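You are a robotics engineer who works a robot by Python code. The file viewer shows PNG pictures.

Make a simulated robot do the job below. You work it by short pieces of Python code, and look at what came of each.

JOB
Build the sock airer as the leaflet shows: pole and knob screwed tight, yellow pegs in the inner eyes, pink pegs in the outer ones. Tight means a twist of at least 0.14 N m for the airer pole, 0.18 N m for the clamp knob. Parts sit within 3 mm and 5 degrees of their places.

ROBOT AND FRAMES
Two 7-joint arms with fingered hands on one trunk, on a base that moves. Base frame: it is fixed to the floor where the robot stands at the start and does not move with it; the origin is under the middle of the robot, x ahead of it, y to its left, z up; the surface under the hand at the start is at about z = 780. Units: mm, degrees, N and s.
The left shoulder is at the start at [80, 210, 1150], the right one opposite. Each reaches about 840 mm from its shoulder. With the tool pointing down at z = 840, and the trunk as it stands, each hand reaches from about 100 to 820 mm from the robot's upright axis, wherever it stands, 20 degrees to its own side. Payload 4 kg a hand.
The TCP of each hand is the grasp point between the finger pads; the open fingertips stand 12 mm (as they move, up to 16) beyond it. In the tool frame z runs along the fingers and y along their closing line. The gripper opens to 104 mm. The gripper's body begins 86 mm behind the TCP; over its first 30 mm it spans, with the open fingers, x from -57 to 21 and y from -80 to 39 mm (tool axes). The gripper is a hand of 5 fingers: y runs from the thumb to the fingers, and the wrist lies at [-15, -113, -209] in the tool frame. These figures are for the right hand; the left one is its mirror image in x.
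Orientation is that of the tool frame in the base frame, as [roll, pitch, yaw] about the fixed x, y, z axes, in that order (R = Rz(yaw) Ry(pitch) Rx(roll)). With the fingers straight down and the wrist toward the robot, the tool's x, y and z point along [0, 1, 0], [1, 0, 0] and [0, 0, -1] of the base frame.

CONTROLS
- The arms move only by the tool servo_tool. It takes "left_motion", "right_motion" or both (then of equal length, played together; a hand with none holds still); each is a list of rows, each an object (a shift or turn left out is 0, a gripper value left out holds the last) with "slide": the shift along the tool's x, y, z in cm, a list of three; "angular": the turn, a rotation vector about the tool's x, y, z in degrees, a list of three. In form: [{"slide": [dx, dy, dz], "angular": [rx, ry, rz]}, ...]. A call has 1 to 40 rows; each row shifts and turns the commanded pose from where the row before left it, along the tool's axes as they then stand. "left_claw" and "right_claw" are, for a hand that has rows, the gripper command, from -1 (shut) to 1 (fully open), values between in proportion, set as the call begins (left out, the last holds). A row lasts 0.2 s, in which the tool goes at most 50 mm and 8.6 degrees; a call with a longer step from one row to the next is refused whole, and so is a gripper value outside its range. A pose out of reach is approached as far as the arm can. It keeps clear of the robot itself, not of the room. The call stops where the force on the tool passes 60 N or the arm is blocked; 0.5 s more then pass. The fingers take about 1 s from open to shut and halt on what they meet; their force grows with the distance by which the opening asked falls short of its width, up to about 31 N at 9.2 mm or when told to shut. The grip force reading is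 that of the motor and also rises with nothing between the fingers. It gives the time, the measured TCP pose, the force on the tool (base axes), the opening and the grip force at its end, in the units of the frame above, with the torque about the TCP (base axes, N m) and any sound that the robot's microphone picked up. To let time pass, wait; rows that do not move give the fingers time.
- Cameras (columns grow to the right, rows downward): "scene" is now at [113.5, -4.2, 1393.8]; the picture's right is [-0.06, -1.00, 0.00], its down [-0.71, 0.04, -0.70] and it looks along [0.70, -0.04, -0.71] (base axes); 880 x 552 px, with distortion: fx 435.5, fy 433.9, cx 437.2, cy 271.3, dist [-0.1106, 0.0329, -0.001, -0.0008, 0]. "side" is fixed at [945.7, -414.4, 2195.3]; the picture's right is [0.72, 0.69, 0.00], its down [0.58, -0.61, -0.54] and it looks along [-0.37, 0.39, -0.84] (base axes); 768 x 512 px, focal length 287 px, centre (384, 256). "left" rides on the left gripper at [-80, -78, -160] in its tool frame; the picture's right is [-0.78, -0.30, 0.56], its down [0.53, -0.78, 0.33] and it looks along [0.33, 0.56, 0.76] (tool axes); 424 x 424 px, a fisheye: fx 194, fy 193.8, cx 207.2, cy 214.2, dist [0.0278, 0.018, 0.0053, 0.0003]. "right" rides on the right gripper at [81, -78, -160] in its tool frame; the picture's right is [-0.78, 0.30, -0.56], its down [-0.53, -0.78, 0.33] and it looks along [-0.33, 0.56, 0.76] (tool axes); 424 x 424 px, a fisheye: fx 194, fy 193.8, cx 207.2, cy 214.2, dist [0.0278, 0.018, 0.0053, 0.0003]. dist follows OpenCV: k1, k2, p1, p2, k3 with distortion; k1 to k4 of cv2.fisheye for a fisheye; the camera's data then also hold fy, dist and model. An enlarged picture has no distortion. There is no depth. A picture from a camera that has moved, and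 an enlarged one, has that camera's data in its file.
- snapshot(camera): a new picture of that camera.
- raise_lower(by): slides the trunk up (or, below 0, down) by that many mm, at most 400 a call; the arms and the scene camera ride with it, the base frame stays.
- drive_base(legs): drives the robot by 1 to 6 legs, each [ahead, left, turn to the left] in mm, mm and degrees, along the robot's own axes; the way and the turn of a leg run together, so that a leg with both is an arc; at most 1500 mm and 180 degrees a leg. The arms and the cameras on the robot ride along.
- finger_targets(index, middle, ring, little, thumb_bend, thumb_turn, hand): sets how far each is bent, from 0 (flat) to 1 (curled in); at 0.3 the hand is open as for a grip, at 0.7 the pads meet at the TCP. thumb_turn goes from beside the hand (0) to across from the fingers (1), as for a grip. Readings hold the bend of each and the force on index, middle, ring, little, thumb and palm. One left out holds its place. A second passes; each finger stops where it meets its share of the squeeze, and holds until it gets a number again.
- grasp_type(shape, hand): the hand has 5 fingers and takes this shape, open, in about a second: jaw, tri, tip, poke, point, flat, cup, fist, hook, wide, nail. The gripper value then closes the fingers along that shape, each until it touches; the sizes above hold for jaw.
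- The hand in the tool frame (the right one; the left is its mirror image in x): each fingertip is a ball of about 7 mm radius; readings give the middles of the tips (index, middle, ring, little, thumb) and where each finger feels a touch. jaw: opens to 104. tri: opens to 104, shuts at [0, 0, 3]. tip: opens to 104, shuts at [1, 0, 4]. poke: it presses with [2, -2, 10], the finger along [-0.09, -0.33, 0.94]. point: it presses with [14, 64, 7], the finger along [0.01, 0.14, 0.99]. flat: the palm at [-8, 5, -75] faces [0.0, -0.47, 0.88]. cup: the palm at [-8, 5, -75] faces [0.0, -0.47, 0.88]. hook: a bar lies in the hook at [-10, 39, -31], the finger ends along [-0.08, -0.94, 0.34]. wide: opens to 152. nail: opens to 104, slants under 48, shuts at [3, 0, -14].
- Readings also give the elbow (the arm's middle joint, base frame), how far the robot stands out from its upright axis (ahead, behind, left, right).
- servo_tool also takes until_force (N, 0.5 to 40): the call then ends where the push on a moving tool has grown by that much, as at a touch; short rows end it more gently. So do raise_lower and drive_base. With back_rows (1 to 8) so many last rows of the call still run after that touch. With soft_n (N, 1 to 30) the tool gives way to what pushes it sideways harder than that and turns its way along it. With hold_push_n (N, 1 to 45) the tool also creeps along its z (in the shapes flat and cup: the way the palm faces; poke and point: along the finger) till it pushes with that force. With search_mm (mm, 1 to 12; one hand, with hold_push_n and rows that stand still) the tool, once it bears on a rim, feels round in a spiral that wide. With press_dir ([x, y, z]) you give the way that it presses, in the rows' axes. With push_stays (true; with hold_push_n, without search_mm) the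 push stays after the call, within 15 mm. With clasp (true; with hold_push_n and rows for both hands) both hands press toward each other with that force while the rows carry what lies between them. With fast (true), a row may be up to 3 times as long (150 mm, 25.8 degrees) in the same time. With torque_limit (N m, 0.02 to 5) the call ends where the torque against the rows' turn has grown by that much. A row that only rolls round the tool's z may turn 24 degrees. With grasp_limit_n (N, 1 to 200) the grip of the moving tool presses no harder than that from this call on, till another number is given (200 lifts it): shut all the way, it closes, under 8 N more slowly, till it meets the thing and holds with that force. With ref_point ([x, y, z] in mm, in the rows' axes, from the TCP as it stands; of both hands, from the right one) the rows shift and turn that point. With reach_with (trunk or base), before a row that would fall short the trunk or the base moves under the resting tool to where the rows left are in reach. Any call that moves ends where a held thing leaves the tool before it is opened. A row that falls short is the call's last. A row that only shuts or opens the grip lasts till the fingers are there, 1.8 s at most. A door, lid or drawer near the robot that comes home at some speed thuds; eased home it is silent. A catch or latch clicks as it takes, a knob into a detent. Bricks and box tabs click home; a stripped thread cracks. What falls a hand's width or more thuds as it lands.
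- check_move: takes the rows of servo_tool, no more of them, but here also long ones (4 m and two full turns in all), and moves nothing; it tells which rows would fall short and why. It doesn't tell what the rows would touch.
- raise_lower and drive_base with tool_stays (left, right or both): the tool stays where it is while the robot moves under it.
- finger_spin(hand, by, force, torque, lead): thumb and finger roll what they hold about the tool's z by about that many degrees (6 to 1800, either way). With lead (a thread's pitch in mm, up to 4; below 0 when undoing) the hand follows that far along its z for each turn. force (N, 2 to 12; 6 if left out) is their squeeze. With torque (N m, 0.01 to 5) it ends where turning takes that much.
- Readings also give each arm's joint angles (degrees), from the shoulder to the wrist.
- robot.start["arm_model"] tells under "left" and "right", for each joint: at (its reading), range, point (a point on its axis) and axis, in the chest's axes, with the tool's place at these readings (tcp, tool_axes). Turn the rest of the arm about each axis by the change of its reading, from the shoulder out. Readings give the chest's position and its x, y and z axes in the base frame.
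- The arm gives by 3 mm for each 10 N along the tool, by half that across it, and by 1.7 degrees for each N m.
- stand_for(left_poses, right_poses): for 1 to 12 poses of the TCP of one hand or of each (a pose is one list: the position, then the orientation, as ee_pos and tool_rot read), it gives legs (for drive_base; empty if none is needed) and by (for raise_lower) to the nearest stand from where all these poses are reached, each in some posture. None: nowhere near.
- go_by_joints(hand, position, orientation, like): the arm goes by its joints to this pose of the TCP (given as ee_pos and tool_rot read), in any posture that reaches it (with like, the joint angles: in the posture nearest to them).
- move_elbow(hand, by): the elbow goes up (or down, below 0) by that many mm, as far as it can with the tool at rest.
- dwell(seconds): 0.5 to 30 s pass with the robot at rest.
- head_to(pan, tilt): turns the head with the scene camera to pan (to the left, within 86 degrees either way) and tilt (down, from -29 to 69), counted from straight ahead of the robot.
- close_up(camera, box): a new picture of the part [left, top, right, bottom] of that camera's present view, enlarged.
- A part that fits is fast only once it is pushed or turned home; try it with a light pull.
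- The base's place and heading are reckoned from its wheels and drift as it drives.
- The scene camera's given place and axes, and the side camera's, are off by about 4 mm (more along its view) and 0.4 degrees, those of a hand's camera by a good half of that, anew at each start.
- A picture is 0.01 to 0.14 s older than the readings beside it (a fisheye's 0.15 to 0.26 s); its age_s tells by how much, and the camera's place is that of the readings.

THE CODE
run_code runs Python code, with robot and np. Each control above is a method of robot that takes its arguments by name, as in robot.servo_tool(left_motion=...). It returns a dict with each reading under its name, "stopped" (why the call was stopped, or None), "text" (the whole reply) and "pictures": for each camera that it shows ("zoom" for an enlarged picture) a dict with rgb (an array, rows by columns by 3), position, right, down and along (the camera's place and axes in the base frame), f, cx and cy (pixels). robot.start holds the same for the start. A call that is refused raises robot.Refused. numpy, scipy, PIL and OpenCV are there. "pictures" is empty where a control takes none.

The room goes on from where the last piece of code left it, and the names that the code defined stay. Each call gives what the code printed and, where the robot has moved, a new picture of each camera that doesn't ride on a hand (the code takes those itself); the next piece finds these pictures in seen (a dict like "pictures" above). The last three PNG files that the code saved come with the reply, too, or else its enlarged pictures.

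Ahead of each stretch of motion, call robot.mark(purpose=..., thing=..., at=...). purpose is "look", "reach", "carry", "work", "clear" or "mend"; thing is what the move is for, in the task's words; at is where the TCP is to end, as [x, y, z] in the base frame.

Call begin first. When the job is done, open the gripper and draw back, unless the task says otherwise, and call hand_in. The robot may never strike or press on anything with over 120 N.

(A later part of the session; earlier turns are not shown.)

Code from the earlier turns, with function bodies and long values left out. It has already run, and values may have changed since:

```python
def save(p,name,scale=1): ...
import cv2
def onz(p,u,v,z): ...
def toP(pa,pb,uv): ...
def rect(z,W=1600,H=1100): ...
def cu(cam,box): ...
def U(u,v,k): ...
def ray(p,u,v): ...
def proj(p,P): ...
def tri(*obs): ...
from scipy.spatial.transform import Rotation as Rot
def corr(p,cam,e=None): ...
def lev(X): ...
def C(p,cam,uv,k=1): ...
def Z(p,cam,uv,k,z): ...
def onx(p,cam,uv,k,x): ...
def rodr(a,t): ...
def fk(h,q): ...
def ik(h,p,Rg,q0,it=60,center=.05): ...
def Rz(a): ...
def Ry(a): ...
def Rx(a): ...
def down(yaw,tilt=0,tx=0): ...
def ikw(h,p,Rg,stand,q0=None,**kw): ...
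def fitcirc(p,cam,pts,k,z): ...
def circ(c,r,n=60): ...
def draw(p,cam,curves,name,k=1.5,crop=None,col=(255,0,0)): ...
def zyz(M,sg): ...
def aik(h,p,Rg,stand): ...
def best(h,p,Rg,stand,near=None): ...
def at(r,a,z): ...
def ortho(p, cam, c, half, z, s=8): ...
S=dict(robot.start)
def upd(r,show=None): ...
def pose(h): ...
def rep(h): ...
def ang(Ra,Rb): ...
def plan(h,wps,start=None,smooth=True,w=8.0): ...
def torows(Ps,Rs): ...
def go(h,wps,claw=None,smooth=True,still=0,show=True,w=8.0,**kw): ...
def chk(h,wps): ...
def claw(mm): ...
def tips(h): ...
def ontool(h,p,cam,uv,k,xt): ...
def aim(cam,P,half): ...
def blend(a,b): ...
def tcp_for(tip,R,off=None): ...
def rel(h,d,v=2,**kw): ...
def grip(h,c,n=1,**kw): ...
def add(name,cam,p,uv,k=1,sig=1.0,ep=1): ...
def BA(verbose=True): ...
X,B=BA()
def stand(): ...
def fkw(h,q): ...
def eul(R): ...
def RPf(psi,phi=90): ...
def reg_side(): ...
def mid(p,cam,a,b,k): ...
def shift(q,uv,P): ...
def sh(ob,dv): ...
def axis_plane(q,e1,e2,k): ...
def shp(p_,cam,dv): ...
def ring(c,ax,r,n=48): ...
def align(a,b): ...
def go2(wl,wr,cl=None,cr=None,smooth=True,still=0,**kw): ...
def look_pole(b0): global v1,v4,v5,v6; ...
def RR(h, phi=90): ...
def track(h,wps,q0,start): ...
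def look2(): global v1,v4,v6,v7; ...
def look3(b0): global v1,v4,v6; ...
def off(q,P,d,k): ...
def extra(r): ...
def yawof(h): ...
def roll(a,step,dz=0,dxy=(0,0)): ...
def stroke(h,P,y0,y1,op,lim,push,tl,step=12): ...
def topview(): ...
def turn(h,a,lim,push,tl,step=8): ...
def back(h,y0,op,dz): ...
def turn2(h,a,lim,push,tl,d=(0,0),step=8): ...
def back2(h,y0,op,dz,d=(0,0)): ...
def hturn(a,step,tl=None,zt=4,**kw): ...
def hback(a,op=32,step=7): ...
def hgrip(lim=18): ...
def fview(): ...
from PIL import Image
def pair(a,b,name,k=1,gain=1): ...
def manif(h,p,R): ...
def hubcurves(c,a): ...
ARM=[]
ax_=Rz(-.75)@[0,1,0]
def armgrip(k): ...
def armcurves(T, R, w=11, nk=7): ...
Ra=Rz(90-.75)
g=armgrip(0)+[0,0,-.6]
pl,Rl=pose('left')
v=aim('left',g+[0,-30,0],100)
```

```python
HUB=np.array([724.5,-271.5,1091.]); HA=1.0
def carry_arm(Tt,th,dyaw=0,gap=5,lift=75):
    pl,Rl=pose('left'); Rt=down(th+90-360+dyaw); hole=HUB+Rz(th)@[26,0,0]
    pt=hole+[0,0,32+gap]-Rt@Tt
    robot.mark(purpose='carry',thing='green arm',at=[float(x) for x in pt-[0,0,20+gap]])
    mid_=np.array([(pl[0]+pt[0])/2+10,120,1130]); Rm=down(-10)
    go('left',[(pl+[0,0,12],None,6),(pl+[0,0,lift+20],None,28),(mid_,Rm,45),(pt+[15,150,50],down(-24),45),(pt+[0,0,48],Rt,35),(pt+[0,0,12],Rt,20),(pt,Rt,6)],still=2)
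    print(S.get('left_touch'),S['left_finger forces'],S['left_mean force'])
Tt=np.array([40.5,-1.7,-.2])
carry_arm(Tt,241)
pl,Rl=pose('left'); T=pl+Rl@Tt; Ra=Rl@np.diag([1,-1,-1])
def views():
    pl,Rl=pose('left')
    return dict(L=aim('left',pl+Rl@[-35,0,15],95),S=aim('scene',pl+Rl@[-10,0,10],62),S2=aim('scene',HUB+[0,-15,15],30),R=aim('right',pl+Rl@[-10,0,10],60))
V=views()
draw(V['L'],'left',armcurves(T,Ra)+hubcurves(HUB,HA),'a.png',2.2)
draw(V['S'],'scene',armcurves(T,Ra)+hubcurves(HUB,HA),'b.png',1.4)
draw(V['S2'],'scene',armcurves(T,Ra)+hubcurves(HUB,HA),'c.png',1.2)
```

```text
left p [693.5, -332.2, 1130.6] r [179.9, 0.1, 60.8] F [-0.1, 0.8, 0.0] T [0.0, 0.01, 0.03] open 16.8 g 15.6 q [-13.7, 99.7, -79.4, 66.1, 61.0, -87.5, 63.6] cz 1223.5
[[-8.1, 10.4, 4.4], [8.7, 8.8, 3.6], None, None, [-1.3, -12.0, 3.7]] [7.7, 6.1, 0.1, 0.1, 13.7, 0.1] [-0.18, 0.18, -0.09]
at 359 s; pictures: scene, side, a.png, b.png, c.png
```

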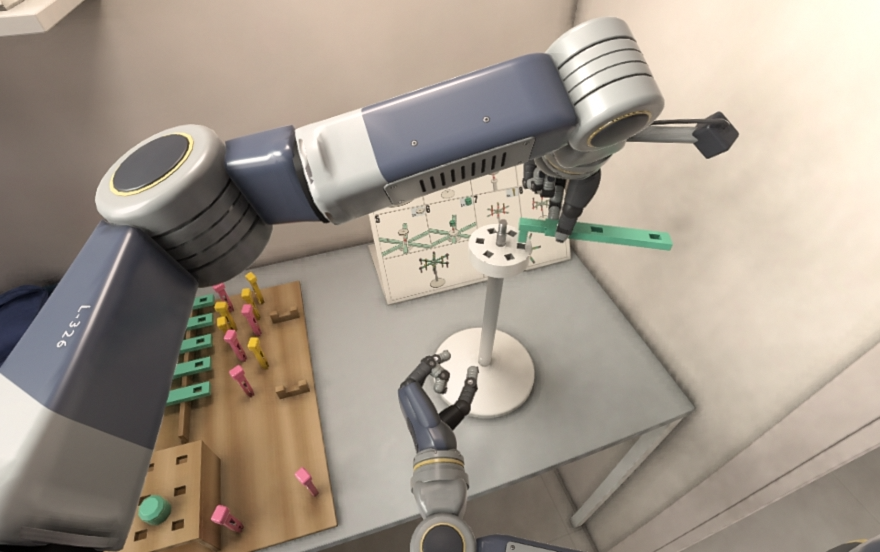

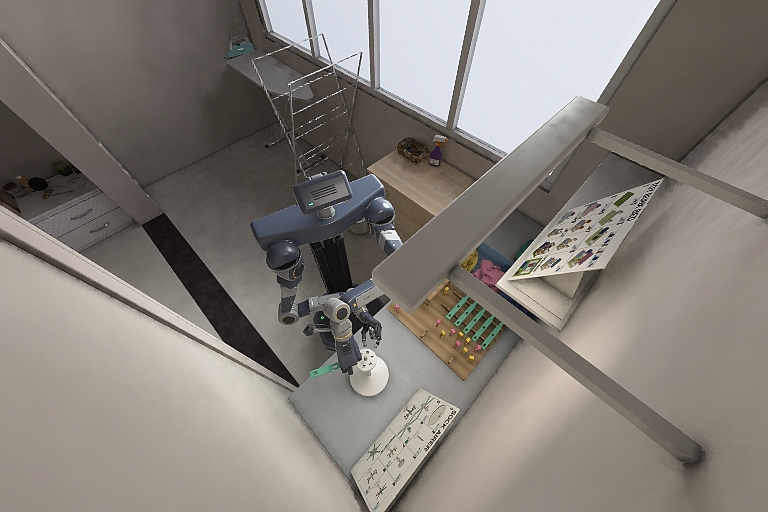

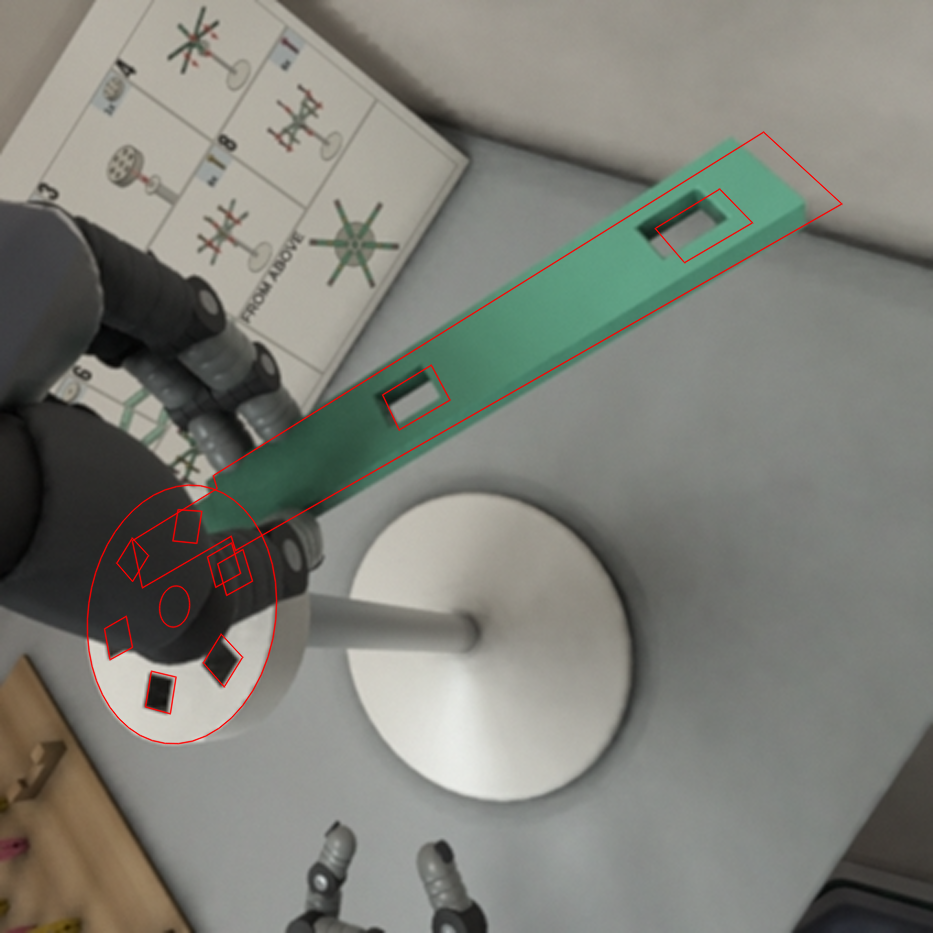

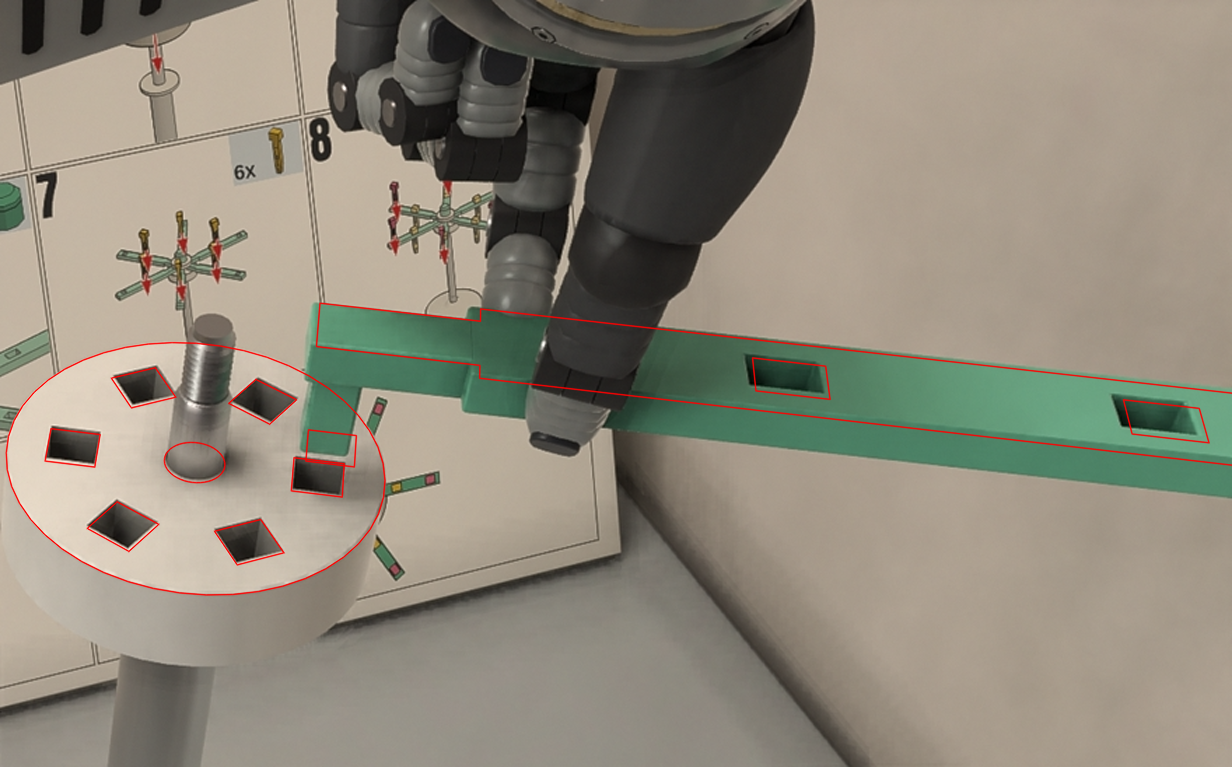

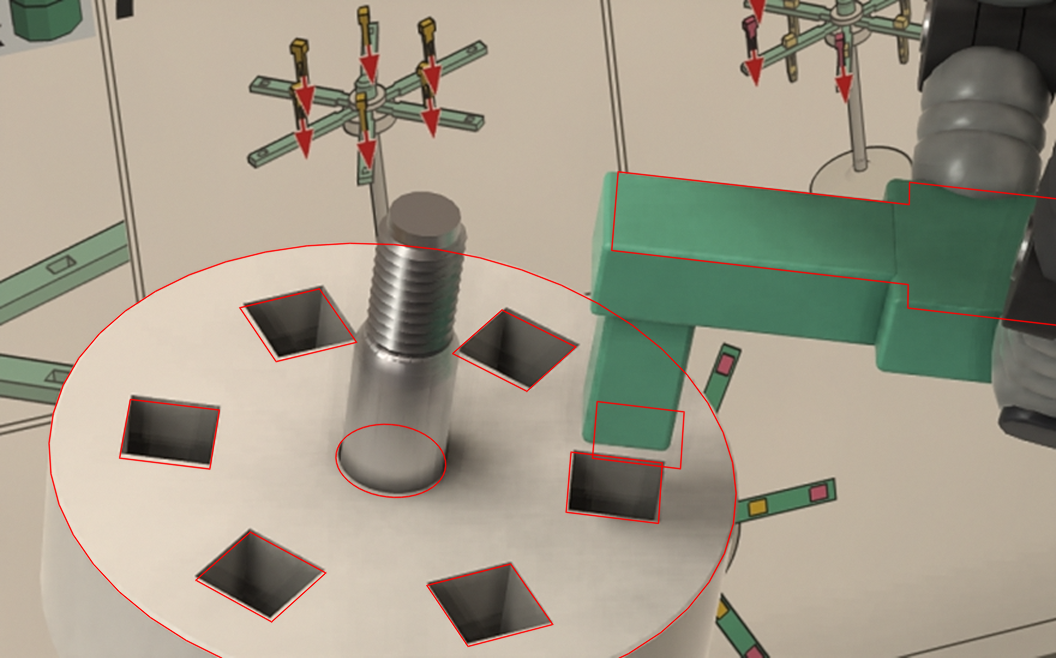

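```python
from scipy.optimize import least_squares
from scipy.ndimage import map_coordinates, gaussian_filter
def boxedges(lo,hi,step=1.5,skip=()):
    lo=np.array(lo,float);hi=np.array(hi,float); out=[]
    for a in range(3):
        b,c=[i for i in range(3) if i!=a]
        for sb in (0,1):
            for sc in (0,1):
                if (b,sb) in skip or (c,sc) in skip: continue
                n=max(2,int((hi[a]-lo[a]-2)/step)); t=np.linspace(lo[a]+1.2,hi[a]-1.2,min(n,40))
                P=np.zeros((len(t),3)); P[:,a]=t; P[:,b]=(lo,hi)[sb][b]; P[:,c]=(lo,hi)[sc][c]
                n1=np.zeros(3);n1[b]=2*sb-1;n2=np.zeros(3);n2[c]=2*sc-1; d=np.zeros(3);d[a]=1
                for p in P: out.append((p,d,n1,n2,0))
    return out
def holeedges(c,Rk,hx,hy,nz=1,step=1.5):
    out=[]
    for (ux,uy,L,h) in [((1,0),(0,1),hx,hy),((1,0),(0,-1),hx,hy),((0,1),(1,0),hy,hx),((0,1),(-1,0),hy,hx)]:
        d=Rk@[*ux,0.]; n=Rk@[*uy,0.]
        for t in np.linspace(-L+1.2,L-1.2,int(2*L/step)): out.append((np.array(c)+d*t+n*h,d,np.array([0,0,nz*1.]),-n,1))
    return out
def pack(E): return [np.array([e[i] for e in E]) for i in range(5)]
AD=dict(w=11.,nk=7.,sh=-24.3,xi=7.,xo=-175.,tl=18.3,tw=4.85,th=12.)
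def armmodel(D):
    bx=[((D['xo'],-D['w'],-D['th']),(D['sh'],D['w'],0)),((D['sh'],-D['nk'],-D['th']),(D['xi'],D['nk'],0)),((-D['tw'],-D['tw'],-D['th']-D['tl']),(D['tw'],D['tw'],-D['th']))]
    E=boxedges(*bx[0])+boxedges(*bx[1],skip=[(0,0)])+boxedges(*bx[2],step=1.,skip=[(2,1)])
    for d in (85,155): E+=holeedges((-d,0,0),np.eye(3),6.8,5.1)
    return pack(E),bx
def hubmodel():
    E=[]
    for k in range(6): E+=holeedges(Rz(60*k)@[26,0,0],Rz(60*k),5.2,5.2)+holeedges(Rz(60*k)@[26,0,-22],Rz(60*k),5.2,5.2,nz=-1)
    return pack(E),[]
def blocked(o,P,bx):
    d=o-P; out=np.zeros(len(P),bool)
    for lo,hi in bx:
        lo=np.array(lo)+.15;hi=np.array(hi)-.15
        with np.errstate(divide='ignore',invalid='ignore'):
            t1=(lo-P)/d;t2=(hi-P)/d
        tn=np.nanmax(np.minimum(t1,t2),1);tf=np.nanmin(np.maximum(t1,t2),1); out|=(tn<tf)&(tf>0)
    return out
def isgreen(c): return (c[...,1]>1.22*c[...,0])&(c[...,1]>1.08*c[...,2])&(c[...,1]>35)
def iswhite(c): return (c.min(-1)>95)&(c.max(-1)<1.35*c.min(-1))
def isyellow(c): return (c[...,0]>1.9*c[...,2])&(c[...,1]>1.6*c[...,2])&(c[...,0]>55)&(c[...,1]>.68*c[...,0])
def ispink(c): return (c[...,0]>1.4*c[...,1])&(c[...,2]>1.02*c[...,1])&(c[...,0]>55)
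def match(q,img,model,T,R,test,wmm,others=(),crease=True):
    (P,Dd,N1,N2,kind),bx=model; o=R.T@(q['position']-T); v=o-P; dist=np.linalg.norm(v,axis=1); v=v/dist[:,None]
    f1=(N1*v).sum(1);f2=(N2*v).sum(1)
    sil=(kind==0)&(f1*f2<0)&(np.minimum(abs(f1),abs(f2))>.0); cre=(kind==0)&(f1>.15)&(f2>.15)&crease; hol=(kind==1)&(f1>.15)
    ok=(sil|cre|hol)&~blocked(o,P,bx); W=P@R.T+T
    for (m2,T2,R2) in others: ok&=~blocked(R2.T@(q['position']-T2),(W-T2)@R2,m2[1])
    i=np.where(ok)[0]
    if len(i)==0: return i,np.zeros((0,2)),np.zeros((0,2)),np.zeros(0)
    uv=proj(q,W[i]); t=proj(q,W[i]+Dd[i]@R.T*.5)-uv; t/=np.linalg.norm(t,axis=1)[:,None]; n=np.c_[-t[:,1],t[:,0]]
    out=proj(q,W[i]+(N1[i]+N2[i])@R.T*.3*(kind[i]==0)[:,None]+N2[i]@R.T*.3*(kind[i]==1)[:,None])-uv
    n*=np.where((n*out).sum(1)<0,-1,1)[:,None]
    sc=q['f']/dist[i]; s=np.linspace(-1,1,41); L=(wmm+.3)*sc
    X=uv[:,None,:]+n[:,None,:]*(s[None,:,None]*L[:,None,None])
    samp=lambda X:np.stack([map_coordinates(img[...,c],[X[...,1],X[...,0]],order=1,mode='nearest') for c in range(3)],-1)
    h=np.maximum(.22*sc,1.)[:,None,None]*n[:,None,:]
    A=samp(X-h);Bq=samp(X+h); G=np.linalg.norm(A-Bq,axis=-1)
    ins=samp(X-3*h);ou=samp(X+3*h); good=test(ins)
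    good&=np.where(sil[i][:,None],~test(ou),True); good&=np.where(cre[i][:,None],test(ou),True)
    Sx=G*good*np.exp(-.5*(s/.9)**2); j=Sx.argmax(1); r=np.arange(len(i)); jj=np.clip(j,1,39)
    a,b,c=G[r,jj-1],G[r,jj],G[r,jj+1]; pk=(b>=a)&(b>=c); fr=np.where(pk,.5*(a-c)/np.minimum(a-2*b+c,-1e-6),0)
    pos=uv+n*((s[jj]+fr*.05)*L)[:,None]; H,Wd=img.shape[:2]
    k=pk&(Sx[r,j]>5)&(uv[:,0]>3)&(uv[:,0]<Wd-4)&(uv[:,1]>3)&(uv[:,1]<H-4)
    return i[k],pos[k],n[k],sc[k]
CN={'L':'left','S':'scene','R':'right','D':'side'}
def jointfit(V,objs,sched=(4,3,2,1.2,.8,.6),csig=None,drawto=None,verbose=True):
    # objs: dict name->dict(model,T,R,test,sig(6: mm,deg in base axes),views)
    names=list(objs); vs=list(V); Q={k:corr(V[k],CN[k[0]]) for k in vs}; IM={k:gaussian_filter(V[k]['rgb'].astype(float),(.7,.7,0)) for k in vs}
    cs=np.concatenate([[(csig or {}).get(k[0],{'L':1.5,'S':.7,'R':2.5,'D':2}[k[0]])]*3 for k in vs]); sg=np.concatenate([np.array(objs[n]['sig'],float) for n in names]+[cs]); x=np.zeros(len(sg)); no=6*len(names)
    def st_(x):
        O={n:(objs[n]['T']+x[6*i:6*i+3],Rot.from_rotvec(np.radians(x[6*i+3:6*i+6])).as_matrix()@objs[n]['R']) for i,n in enumerate(names)}
        return O,{k:dict(Q[k],position=Q[k]['position']+x[no+3*i:no+3*i+3]) for i,k in enumerate(vs)}
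    for w in sched:
        O,Cq=st_(x); M=[]
        for n in names:
            for k in vs:
                if k[0] not in objs[n].get('views','LSRD'): continue
                m=match(Cq[k],IM[k],objs[n]['model'],*O[n],objs[n]['test'],w,[(objs[m_]['model'],*O[m_]) for m_ in names if m_!=n],objs[n].get('crease',True))
                if len(m[0]): M.append((n,k)+m)
        def res(x,split=False):
            O,Cq=st_(x); r=[((proj(Cq[k],objs[n]['model'][0][0][i]@O[n][1].T+O[n][0])-pos)*nn).sum(1)/sc for n,k,i,pos,nn,sc in M]
            if split: return r
            r=np.concatenate(r); c=max(.15,w*.22); r=np.sign(r)*c*np.sqrt(np.log1p((r/c)**2))/.5
            return np.concatenate([r,x/sg])
        sol=least_squares(res,x,method='lm',max_nfev=15*len(x)); x=sol.x
    O,Cq=st_(x)
    if verbose: print('fit',[(n,k,len(r),round(float(np.median(abs(r))),2)) for (n,k,*_),r in zip(M,res(x,True))]); print('cam',{k:x[no+3*i:no+3*i+3].round(1) for i,k in enumerate(vs)})
    cov=np.linalg.inv(sol.jac.T@sol.jac)
    if drawto:
        for k,(nm,z) in drawto.items():
            im=cv2.resize(V[k]['rgb'],None,fx=z,fy=z,interpolation=cv2.INTER_CUBIC)
            for n,kk,i,pos,nn,sc in M:
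                if kk==k:
                    for u in (proj(Cq[k],objs[n]['model'][0][0][i]@O[n][1].T+O[n][0])+.5)*z-.5: cv2.circle(im,tuple(np.round(u*16).astype(int)),16,(255,0,0),-1,cv2.LINE_AA,4)
            Image.fromarray(im).save(nm)
    return O,Cq,cov
AM=armmodel(AD); HM=hubmodel()
def ypr(R): return Rot.from_matrix(R).as_euler('xyz',degrees=True).round(2)
objs=dict(arm=dict(model=AM,T=T+[.5,1,0],R=Ra,test=isgreen,sig=[4,4,3,3,3,3]),hub=dict(model=HM,T=HUB.copy(),R=Rz(HA),test=iswhite,sig=[2,2,.3,.3,.3,5]))
import time; t0=time.time()
O,Cq,cov=jointfit({k:V[k] for k in ('L','S','S2')},objs,sched=(6,5,4,3,2,1.2,.8,.6),drawto=dict(L=('a.png',2.2),S=('b.png',1.3),S2=('c.png',1.3)))
print(time.time()-t0); print({n:(O[n][0].round(2),ypr(O[n][1])) for n in O}); print(np.sqrt(np.diag(cov))[:12].round(2))
```

```text
fit [('arm', 'L', 47, 0.04), ('arm', 'S', 156, 0.08), ('arm', 'S2', 71, 0.04), ('hub', 'L', 13, 0.03), ('hub', 'S', 127, 0.04), ('hub', 'S2', 131, 0.05)]
cam {'L': array([-0.8, -1.2,  0.9]), 'S': array([ 0.1,  0.1, -0.4]), 'S2': array([ 0.1,  0.1, -0.2])}
4.729189395904541
{'arm': (array([ 712.2, -294.7, 1130.8]), array([ 1. , -1. , 62.7])), 'hub': (array([ 724.8, -271.6, 1091.1]), array([-0.1, -0.1,  0.5]))}
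[0.7 0.6 0.5 0.2 0.3 0.2 0.6 0.5 0.3 0.2 0.2 0.1]
at 359 s; pictures: a.png, b.png, c.png
```

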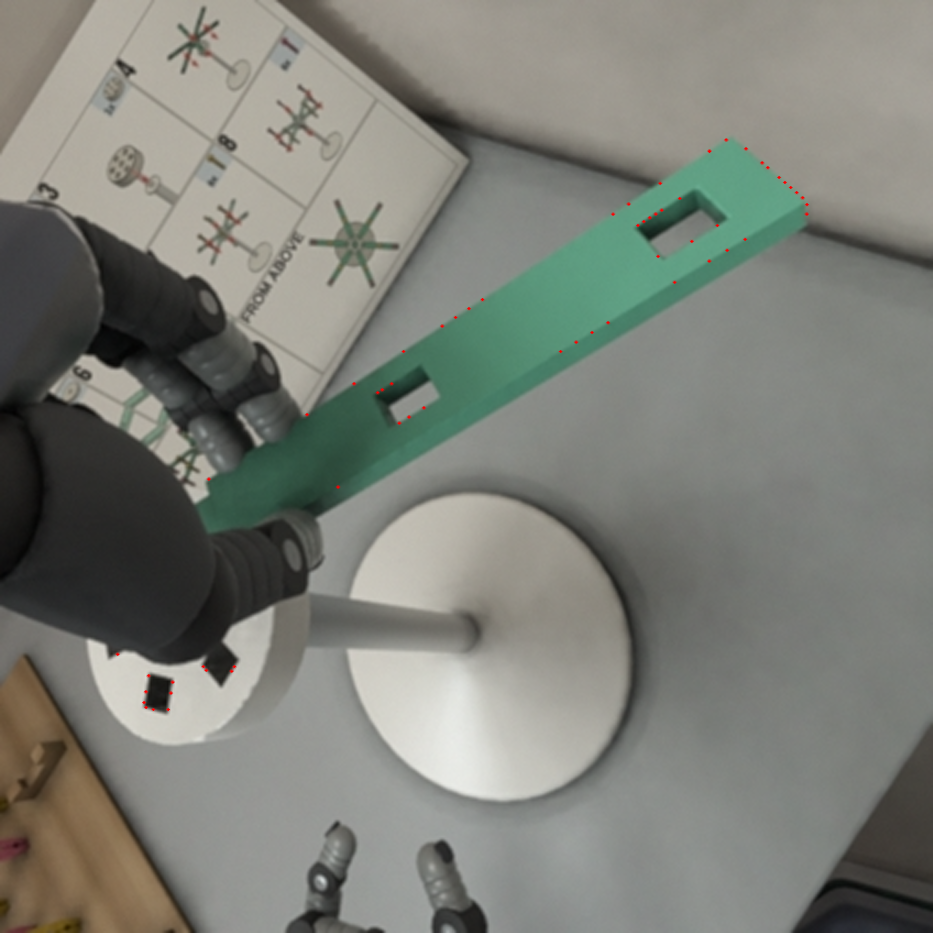

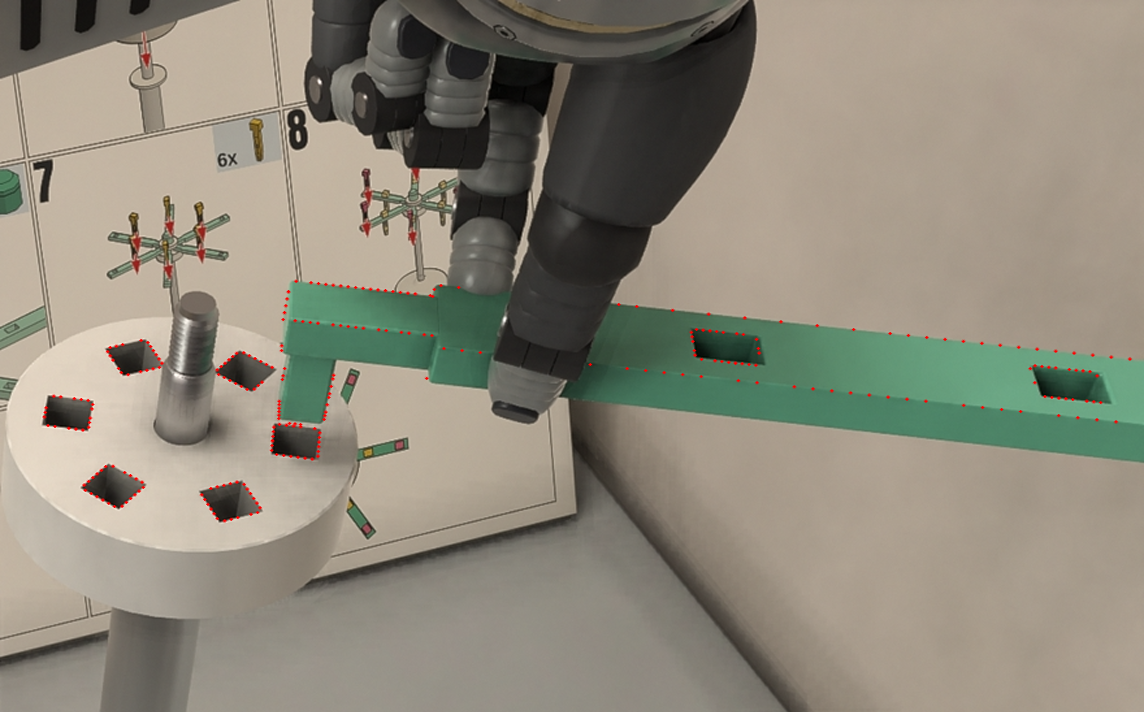

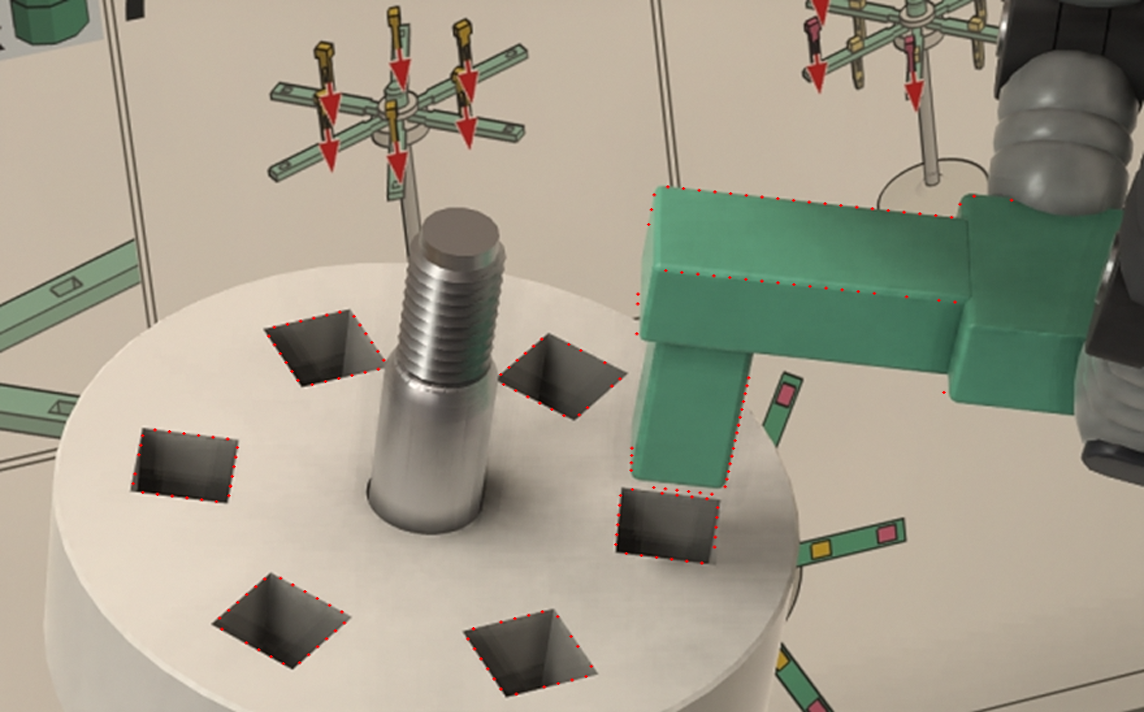

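```python
def overlay(V,k,Cq,items,name,z=1.3,crop=None):
    im=cv2.resize(V[k]['rgb'],None,fx=z,fy=z,interpolation=cv2.INTER_CUBIC)
    for (model,T_,R_) in items:
        (P,Dd,N1,N2,kind),bx=model; o=R_.T@(Cq[k]['position']-T_); v=o-P
        ok=(((N1*v).sum(1)>0)|(((N2*v).sum(1)>0)&(kind==0)))&~blocked(o,P,bx)
        for u in (proj(Cq[k],P[ok]@R_.T+T_)+.5)*z-.5:
            if np.all(np.abs(u)<1e4): cv2.circle(im,tuple(np.round(u*16).astype(int)),16,(255,0,0),-1,cv2.LINE_AA,4)
    if crop: im=im[crop[1]:crop[3],crop[0]:crop[2]]
    Image.fromarray(im).save(name)
it=[(AM,*O['arm']),(HM,*O['hub'])]
overlay(V,'S2',Cq,it,'c.png',2.4,(1050,300,2112,1100)); overlay(V,'L',Cq,it,'a.png',3,(250,150,1150,1000)); overlay(V,'S',Cq,it,'b.png',1.5)
```

```text
at 359 s; pictures: c.png, a.png, b.png
```

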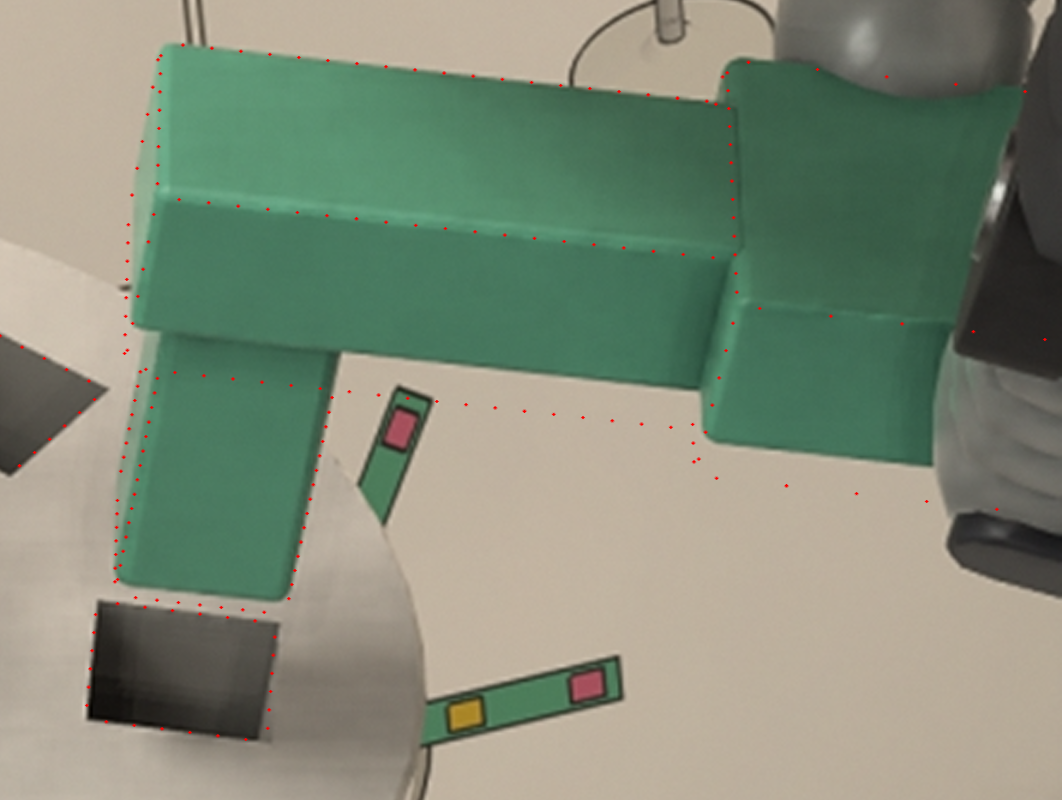

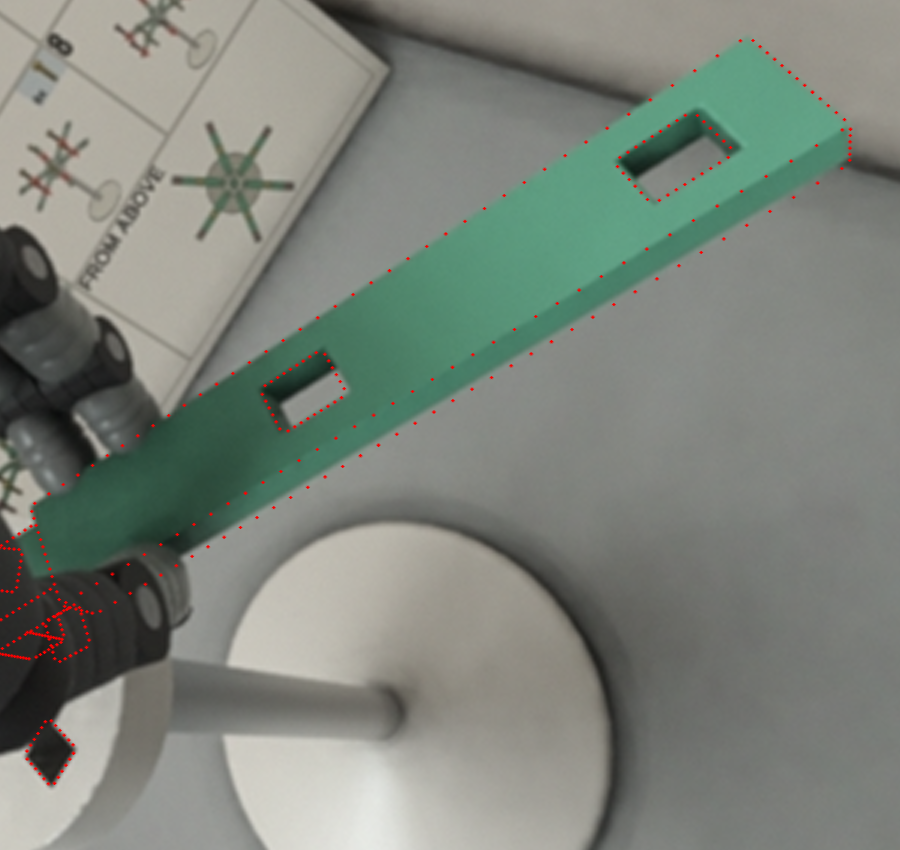

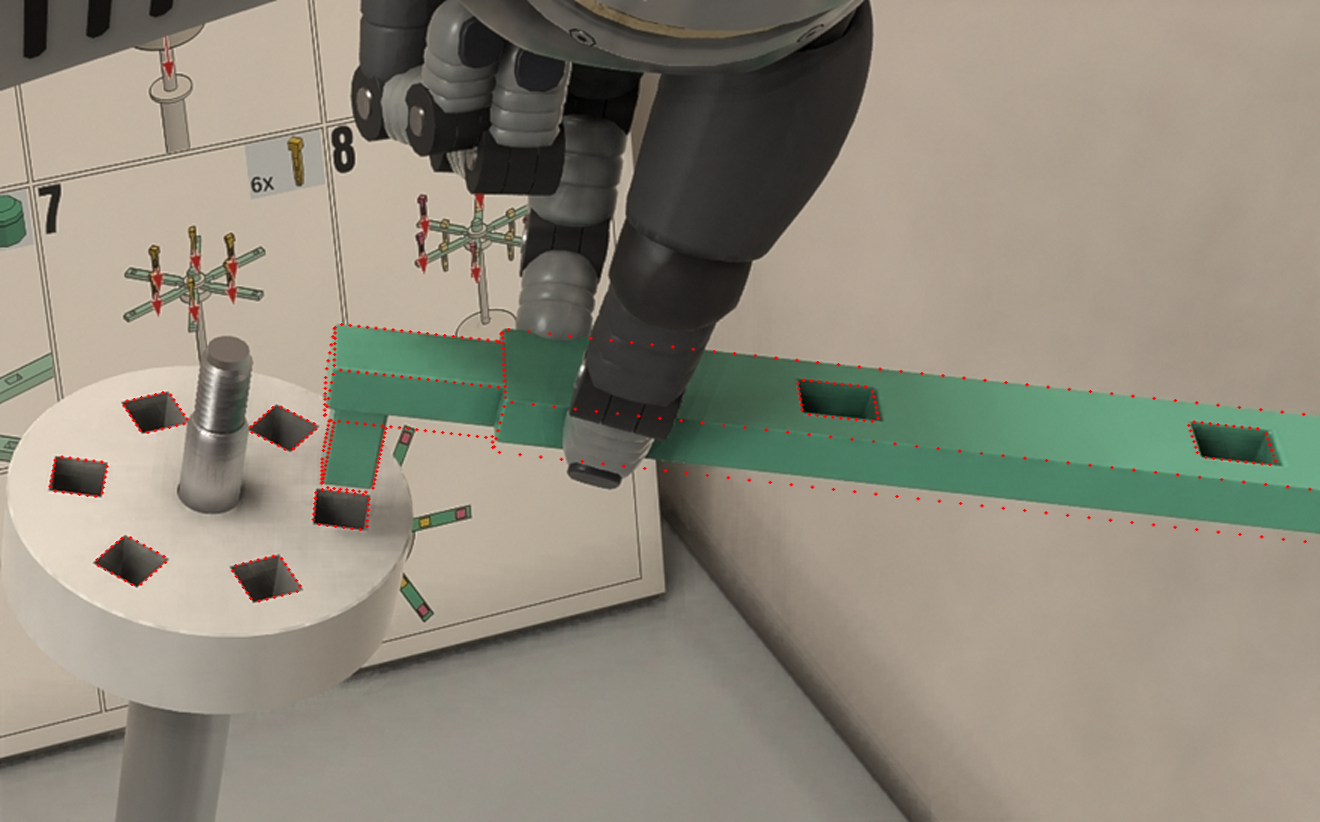

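```python
AD.update(th=9.,tl=20.3,tw=4.6,sh=-24.5,xi=6.8)
def hubmodel():
    E=[]
    for k in range(6): E+=holeedges(Rz(60*k)@[26,0,0],Rz(60*k),5.08,5.08,step=1.)
    for a in np.arange(0,360,3.):
        n=Rz(a)@[1,0,0]; E.append((n*40-[0,0,22],Rz(a)@[0,1,0],n,np.array([0,0,-1.]),0))
    return pack(E),[]
AM=armmodel(AD); HM=hubmodel()
def armfit(V,T,Ra,HUB,HA,sched=(6,5,4,3,2,1.2,.8,.6),dr=True):
    objs=dict(arm=dict(model=AM,T=T,R=Ra,test=isgreen,sig=[4,4,3,3,3,3]),hub=dict(model=HM,T=HUB.copy(),R=Rz(HA),test=iswhite,sig=[2,2,.3,.5,.5,5]))
    O,Cq,cov=jointfit({k:V[k] for k in ('L','S','S2')},objs,sched=sched,drawto=dict(L=('a.png',2),S2=('c.png',1.2)) if dr else None)
    Ta,Rm=O['arm']; Th,Rh=O['hub']; tb=Ta+Rm@[0,0,-29.3]
    k=min(range(6),key=lambda k:np.linalg.norm((Th+Rh@Rz(60*k)@[26,0,0]-tb)[:2])); Rg=Rh@Rz(60*k+180); hole=Th+Rh@Rz(60*k)@[26,0,0]
    err=Rg.T@(tb-hole); dR=Rg@Rm.T
    print('hub',Th.round(1),ypr(Rh),'| tenon-hole (inward,side,up)',err.round(2),'| arm rel',ypr(Rg.T@Rm))
    return dict(O=O,Cq=Cq,tb=tb,hole=hole,Rg=Rg,dR=dR,err=err)
F=armfit(V,O['arm'][0],O['arm'][1],HUB,HA,sched=(3,2,1.2,.8,.6))
F2=armfit(V,T,Ra,HUB,HA,dr=False)
```

```text
fit [('arm', 'L', 61, 0.05), ('arm', 'S', 198, 0.1), ('arm', 'S2', 86, 0.11), ('hub', 'L', 27, 0.03), ('hub', 'S', 181, 0.07), ('hub', 'S2', 204, 0.13)]
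cam {'L': array([-0.3, -0.8, -0.1]), 'S': array([-0.1,  0.1, -0.3]), 'S2': array([ 0.1,  0.1, -0.3])}
hub [ 724.7 -271.5 1091.1] [-0.3 -0.3  0.4] | tenon-hole (inward,side,up) [-0.1  0.5 10.5] | arm rel [ 1.8 -1.1  2.3]
fit [('arm', 'L', 59, 0.03), ('arm', 'S', 190, 0.08), ('arm', 'S2', 94, 0.12), ('hub', 'L', 30, 0.05), ('hub', 'S', 176, 0.07), ('hub', 'S2', 189, 0.13)]
cam {'L': array([-0.8, -1.3,  0.9]), 'S': array([-0. ,  0.2, -0.3]), 'S2': array([ 0.2,  0.1, -0.3])}
hub [ 724.7 -271.5 1091.1] [-0.3 -0.3  0.4] | tenon-hole (inward,side,up) [-0.1  0.2 10.4] | arm rel [ 1.7 -1.1  2.4]
at 359 s; pictures: a.png, c.png
```

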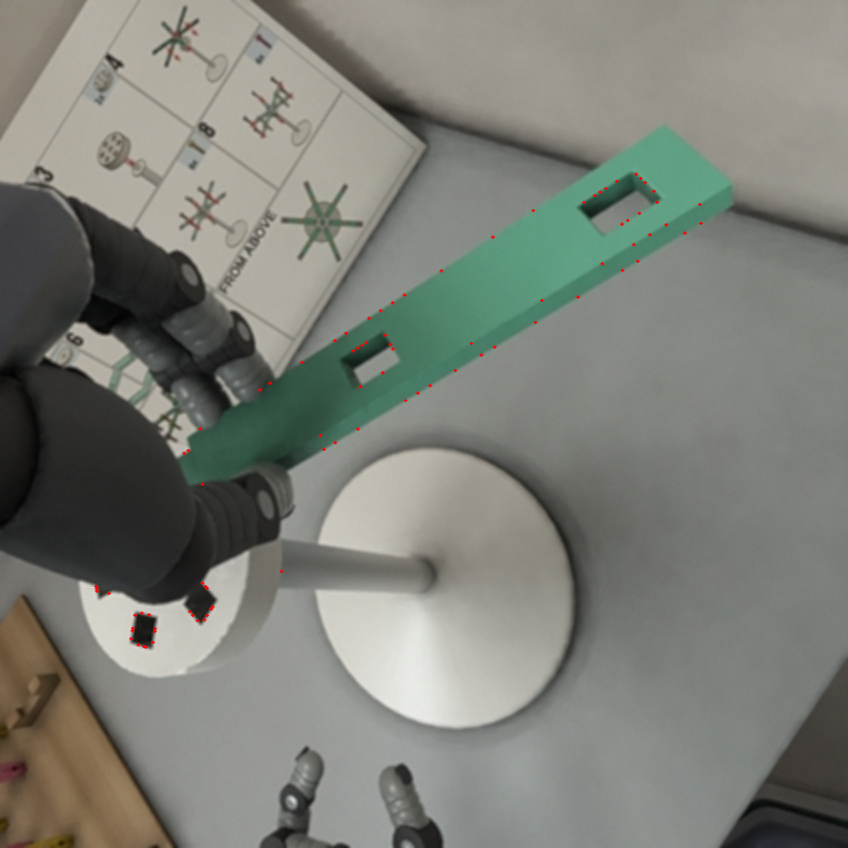

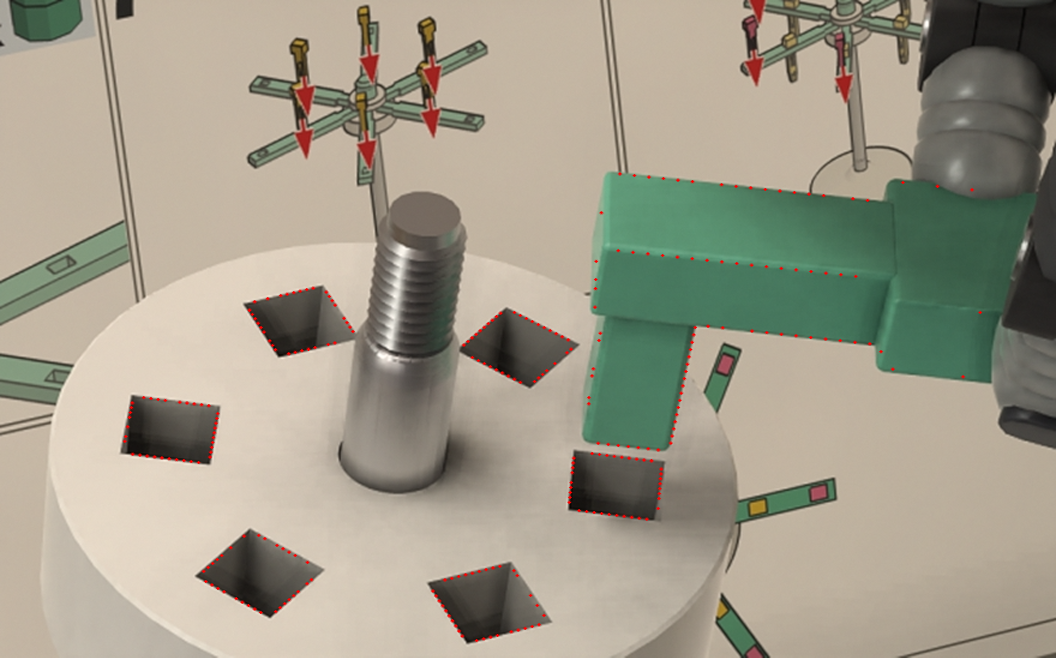

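```python
def rigid(h,dR,pivot,d):
    p,R=pose(h); return (pivot+d+dR@(p-pivot),dR@R)
def armstep(F,gap,v=3,**kw):
    d=F['hole']+F['Rg'][:,2]*gap-F['tb']; p1,R1=rigid('left',F['dR'],F['tb'],d)
    r=go('left',[(p1,R1,v)],w=1.2,**kw)
    Ta,Rm=F['O']['arm']; return F['tb']+d+F['dR']@(Ta-F['tb']),F['dR']@Rm
T,Ra=armstep(F,1.8,still=1)
V=views(); F=armfit(V,T,Ra,HUB,HA,sched=(3,2,1.2,.8,.6))
```

```text
left p [691.9, -330.7, 1121.6] r [178.2, 0.9, 58.6] F [-0.5, 0.3, 0.0] T [0.01, -0.02, -0.01] open 16.7 g 15.8 q [-11.4, 98.3, -79.5, 70.2, 59.4, -85.0, 64.3] cz 1223.5
fit [('arm', 'L', 35, 0.06), ('arm', 'S', 189, 0.09), ('arm', 'S2', 85, 0.07), ('hub', 'L', 41, 0.06), ('hub', 'S', 154, 0.08), ('hub', 'S2', 171, 0.12)]
cam {'L': array([0.6, 0.1, 1.2]), 'S': array([-0.1,  0. , -0.4]), 'S2': array([-0. , -0. , -0.3])}
hub [ 724.6 -271.7 1091.1] [-0.2 -0.3  0.5] | tenon-hole (inward,side,up) [1.3 0.5 3.4] | arm rel [ 0.2  0.2 -1.5]
at 360 s; pictures: scene, side, a.png, c.png
```

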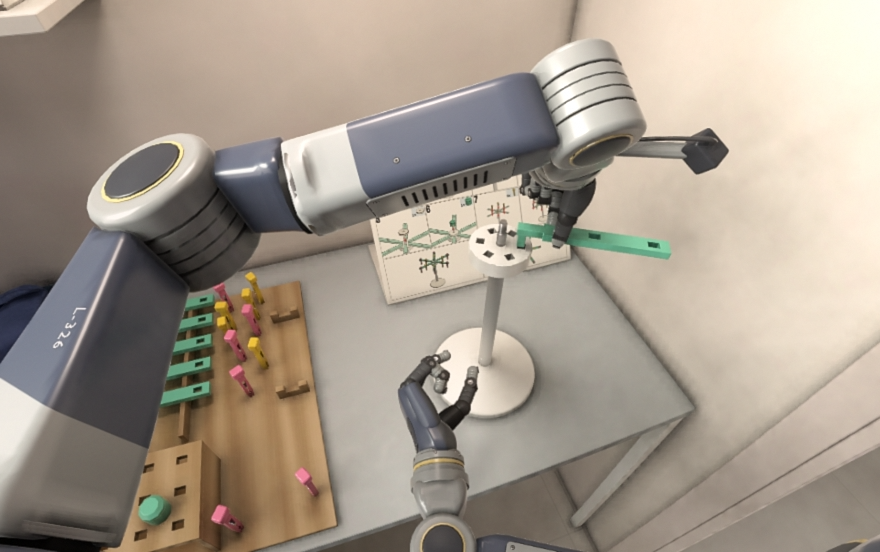

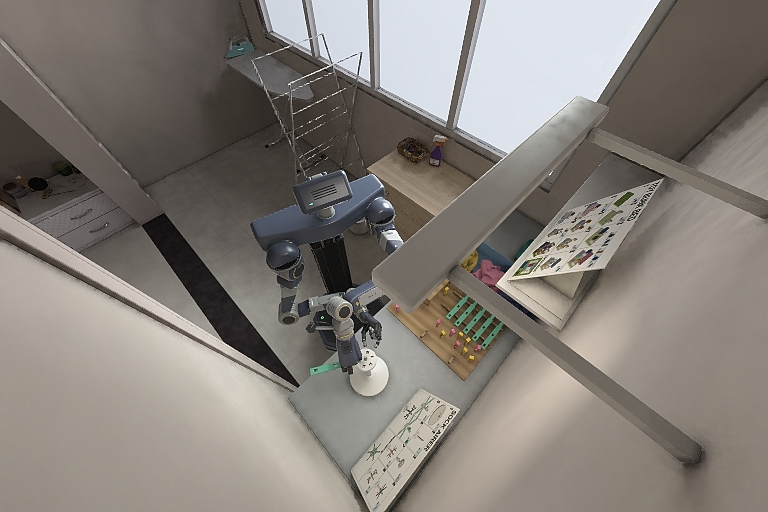

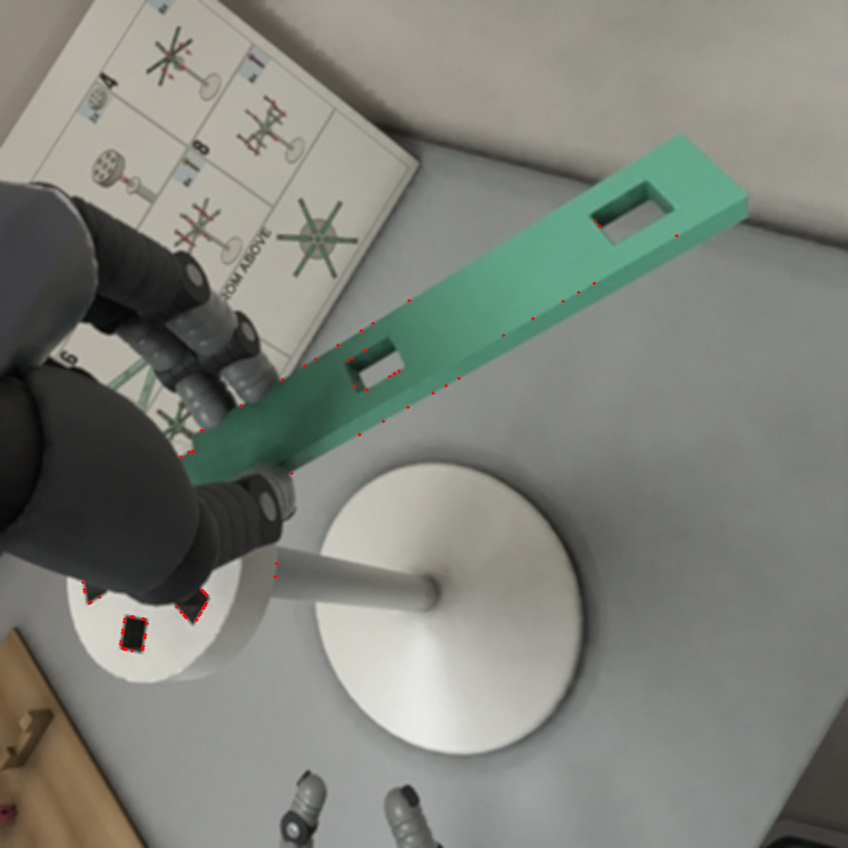

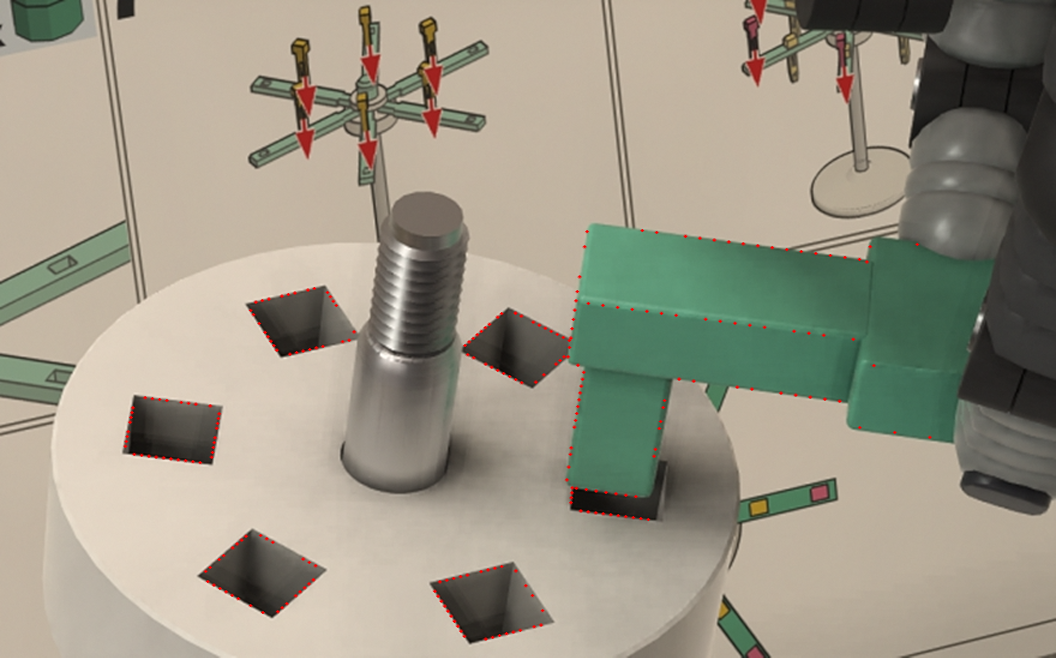

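```python
def insert(F,depth=23,uf=2.0,frac=.6):
    dR=Rot.from_rotvec(Rot.from_matrix(F['dR']).as_rotvec()*frac).as_matrix()
    d=F['hole']+[0,0,max(1.5,F['err'][2]-2)]-F['tb']; p1,R1=rigid('left',dR,F['tb'],d); z0=max(1.5,F['err'][2]-2)
    r=go('left',[(p1,R1,1.5),(p1-[0,0,z0+3],None,1.0),(p1-[0,0,z0+depth-5],None,2.5),(p1-[0,0,z0+depth],None,1.2)],w=1.,smooth=False,until_force=uf)
    return r
p0=pose('left')[0]
insert(F); print('sank',(p0-pose('left')[0]).round(1),S.get('left_touch'))
V=views(); save(V['S2'],'c.png',1.2); save(V['L'],'a.png',1.6)
```

```text
left p [692.5, -333.5, 1096.1] r [177.8, 0.8, 59.6] F [0.0, -1.2, 0.8] T [-0.01, 0.03, -0.03] open 17.1 g 15.9 q [-11.6, 95.7, -81.8, 71.2, 56.9, -83.2, 67.2] cz 1225.4
sank [-0.6  2.8 25.5] [[-7.7, 9.9, 3.8], [8.2, 9.4, 2.9], None, None, [0.1, -12.8, 3.5]]
at 364 s; pictures: scene, side, c.png, a.png
```

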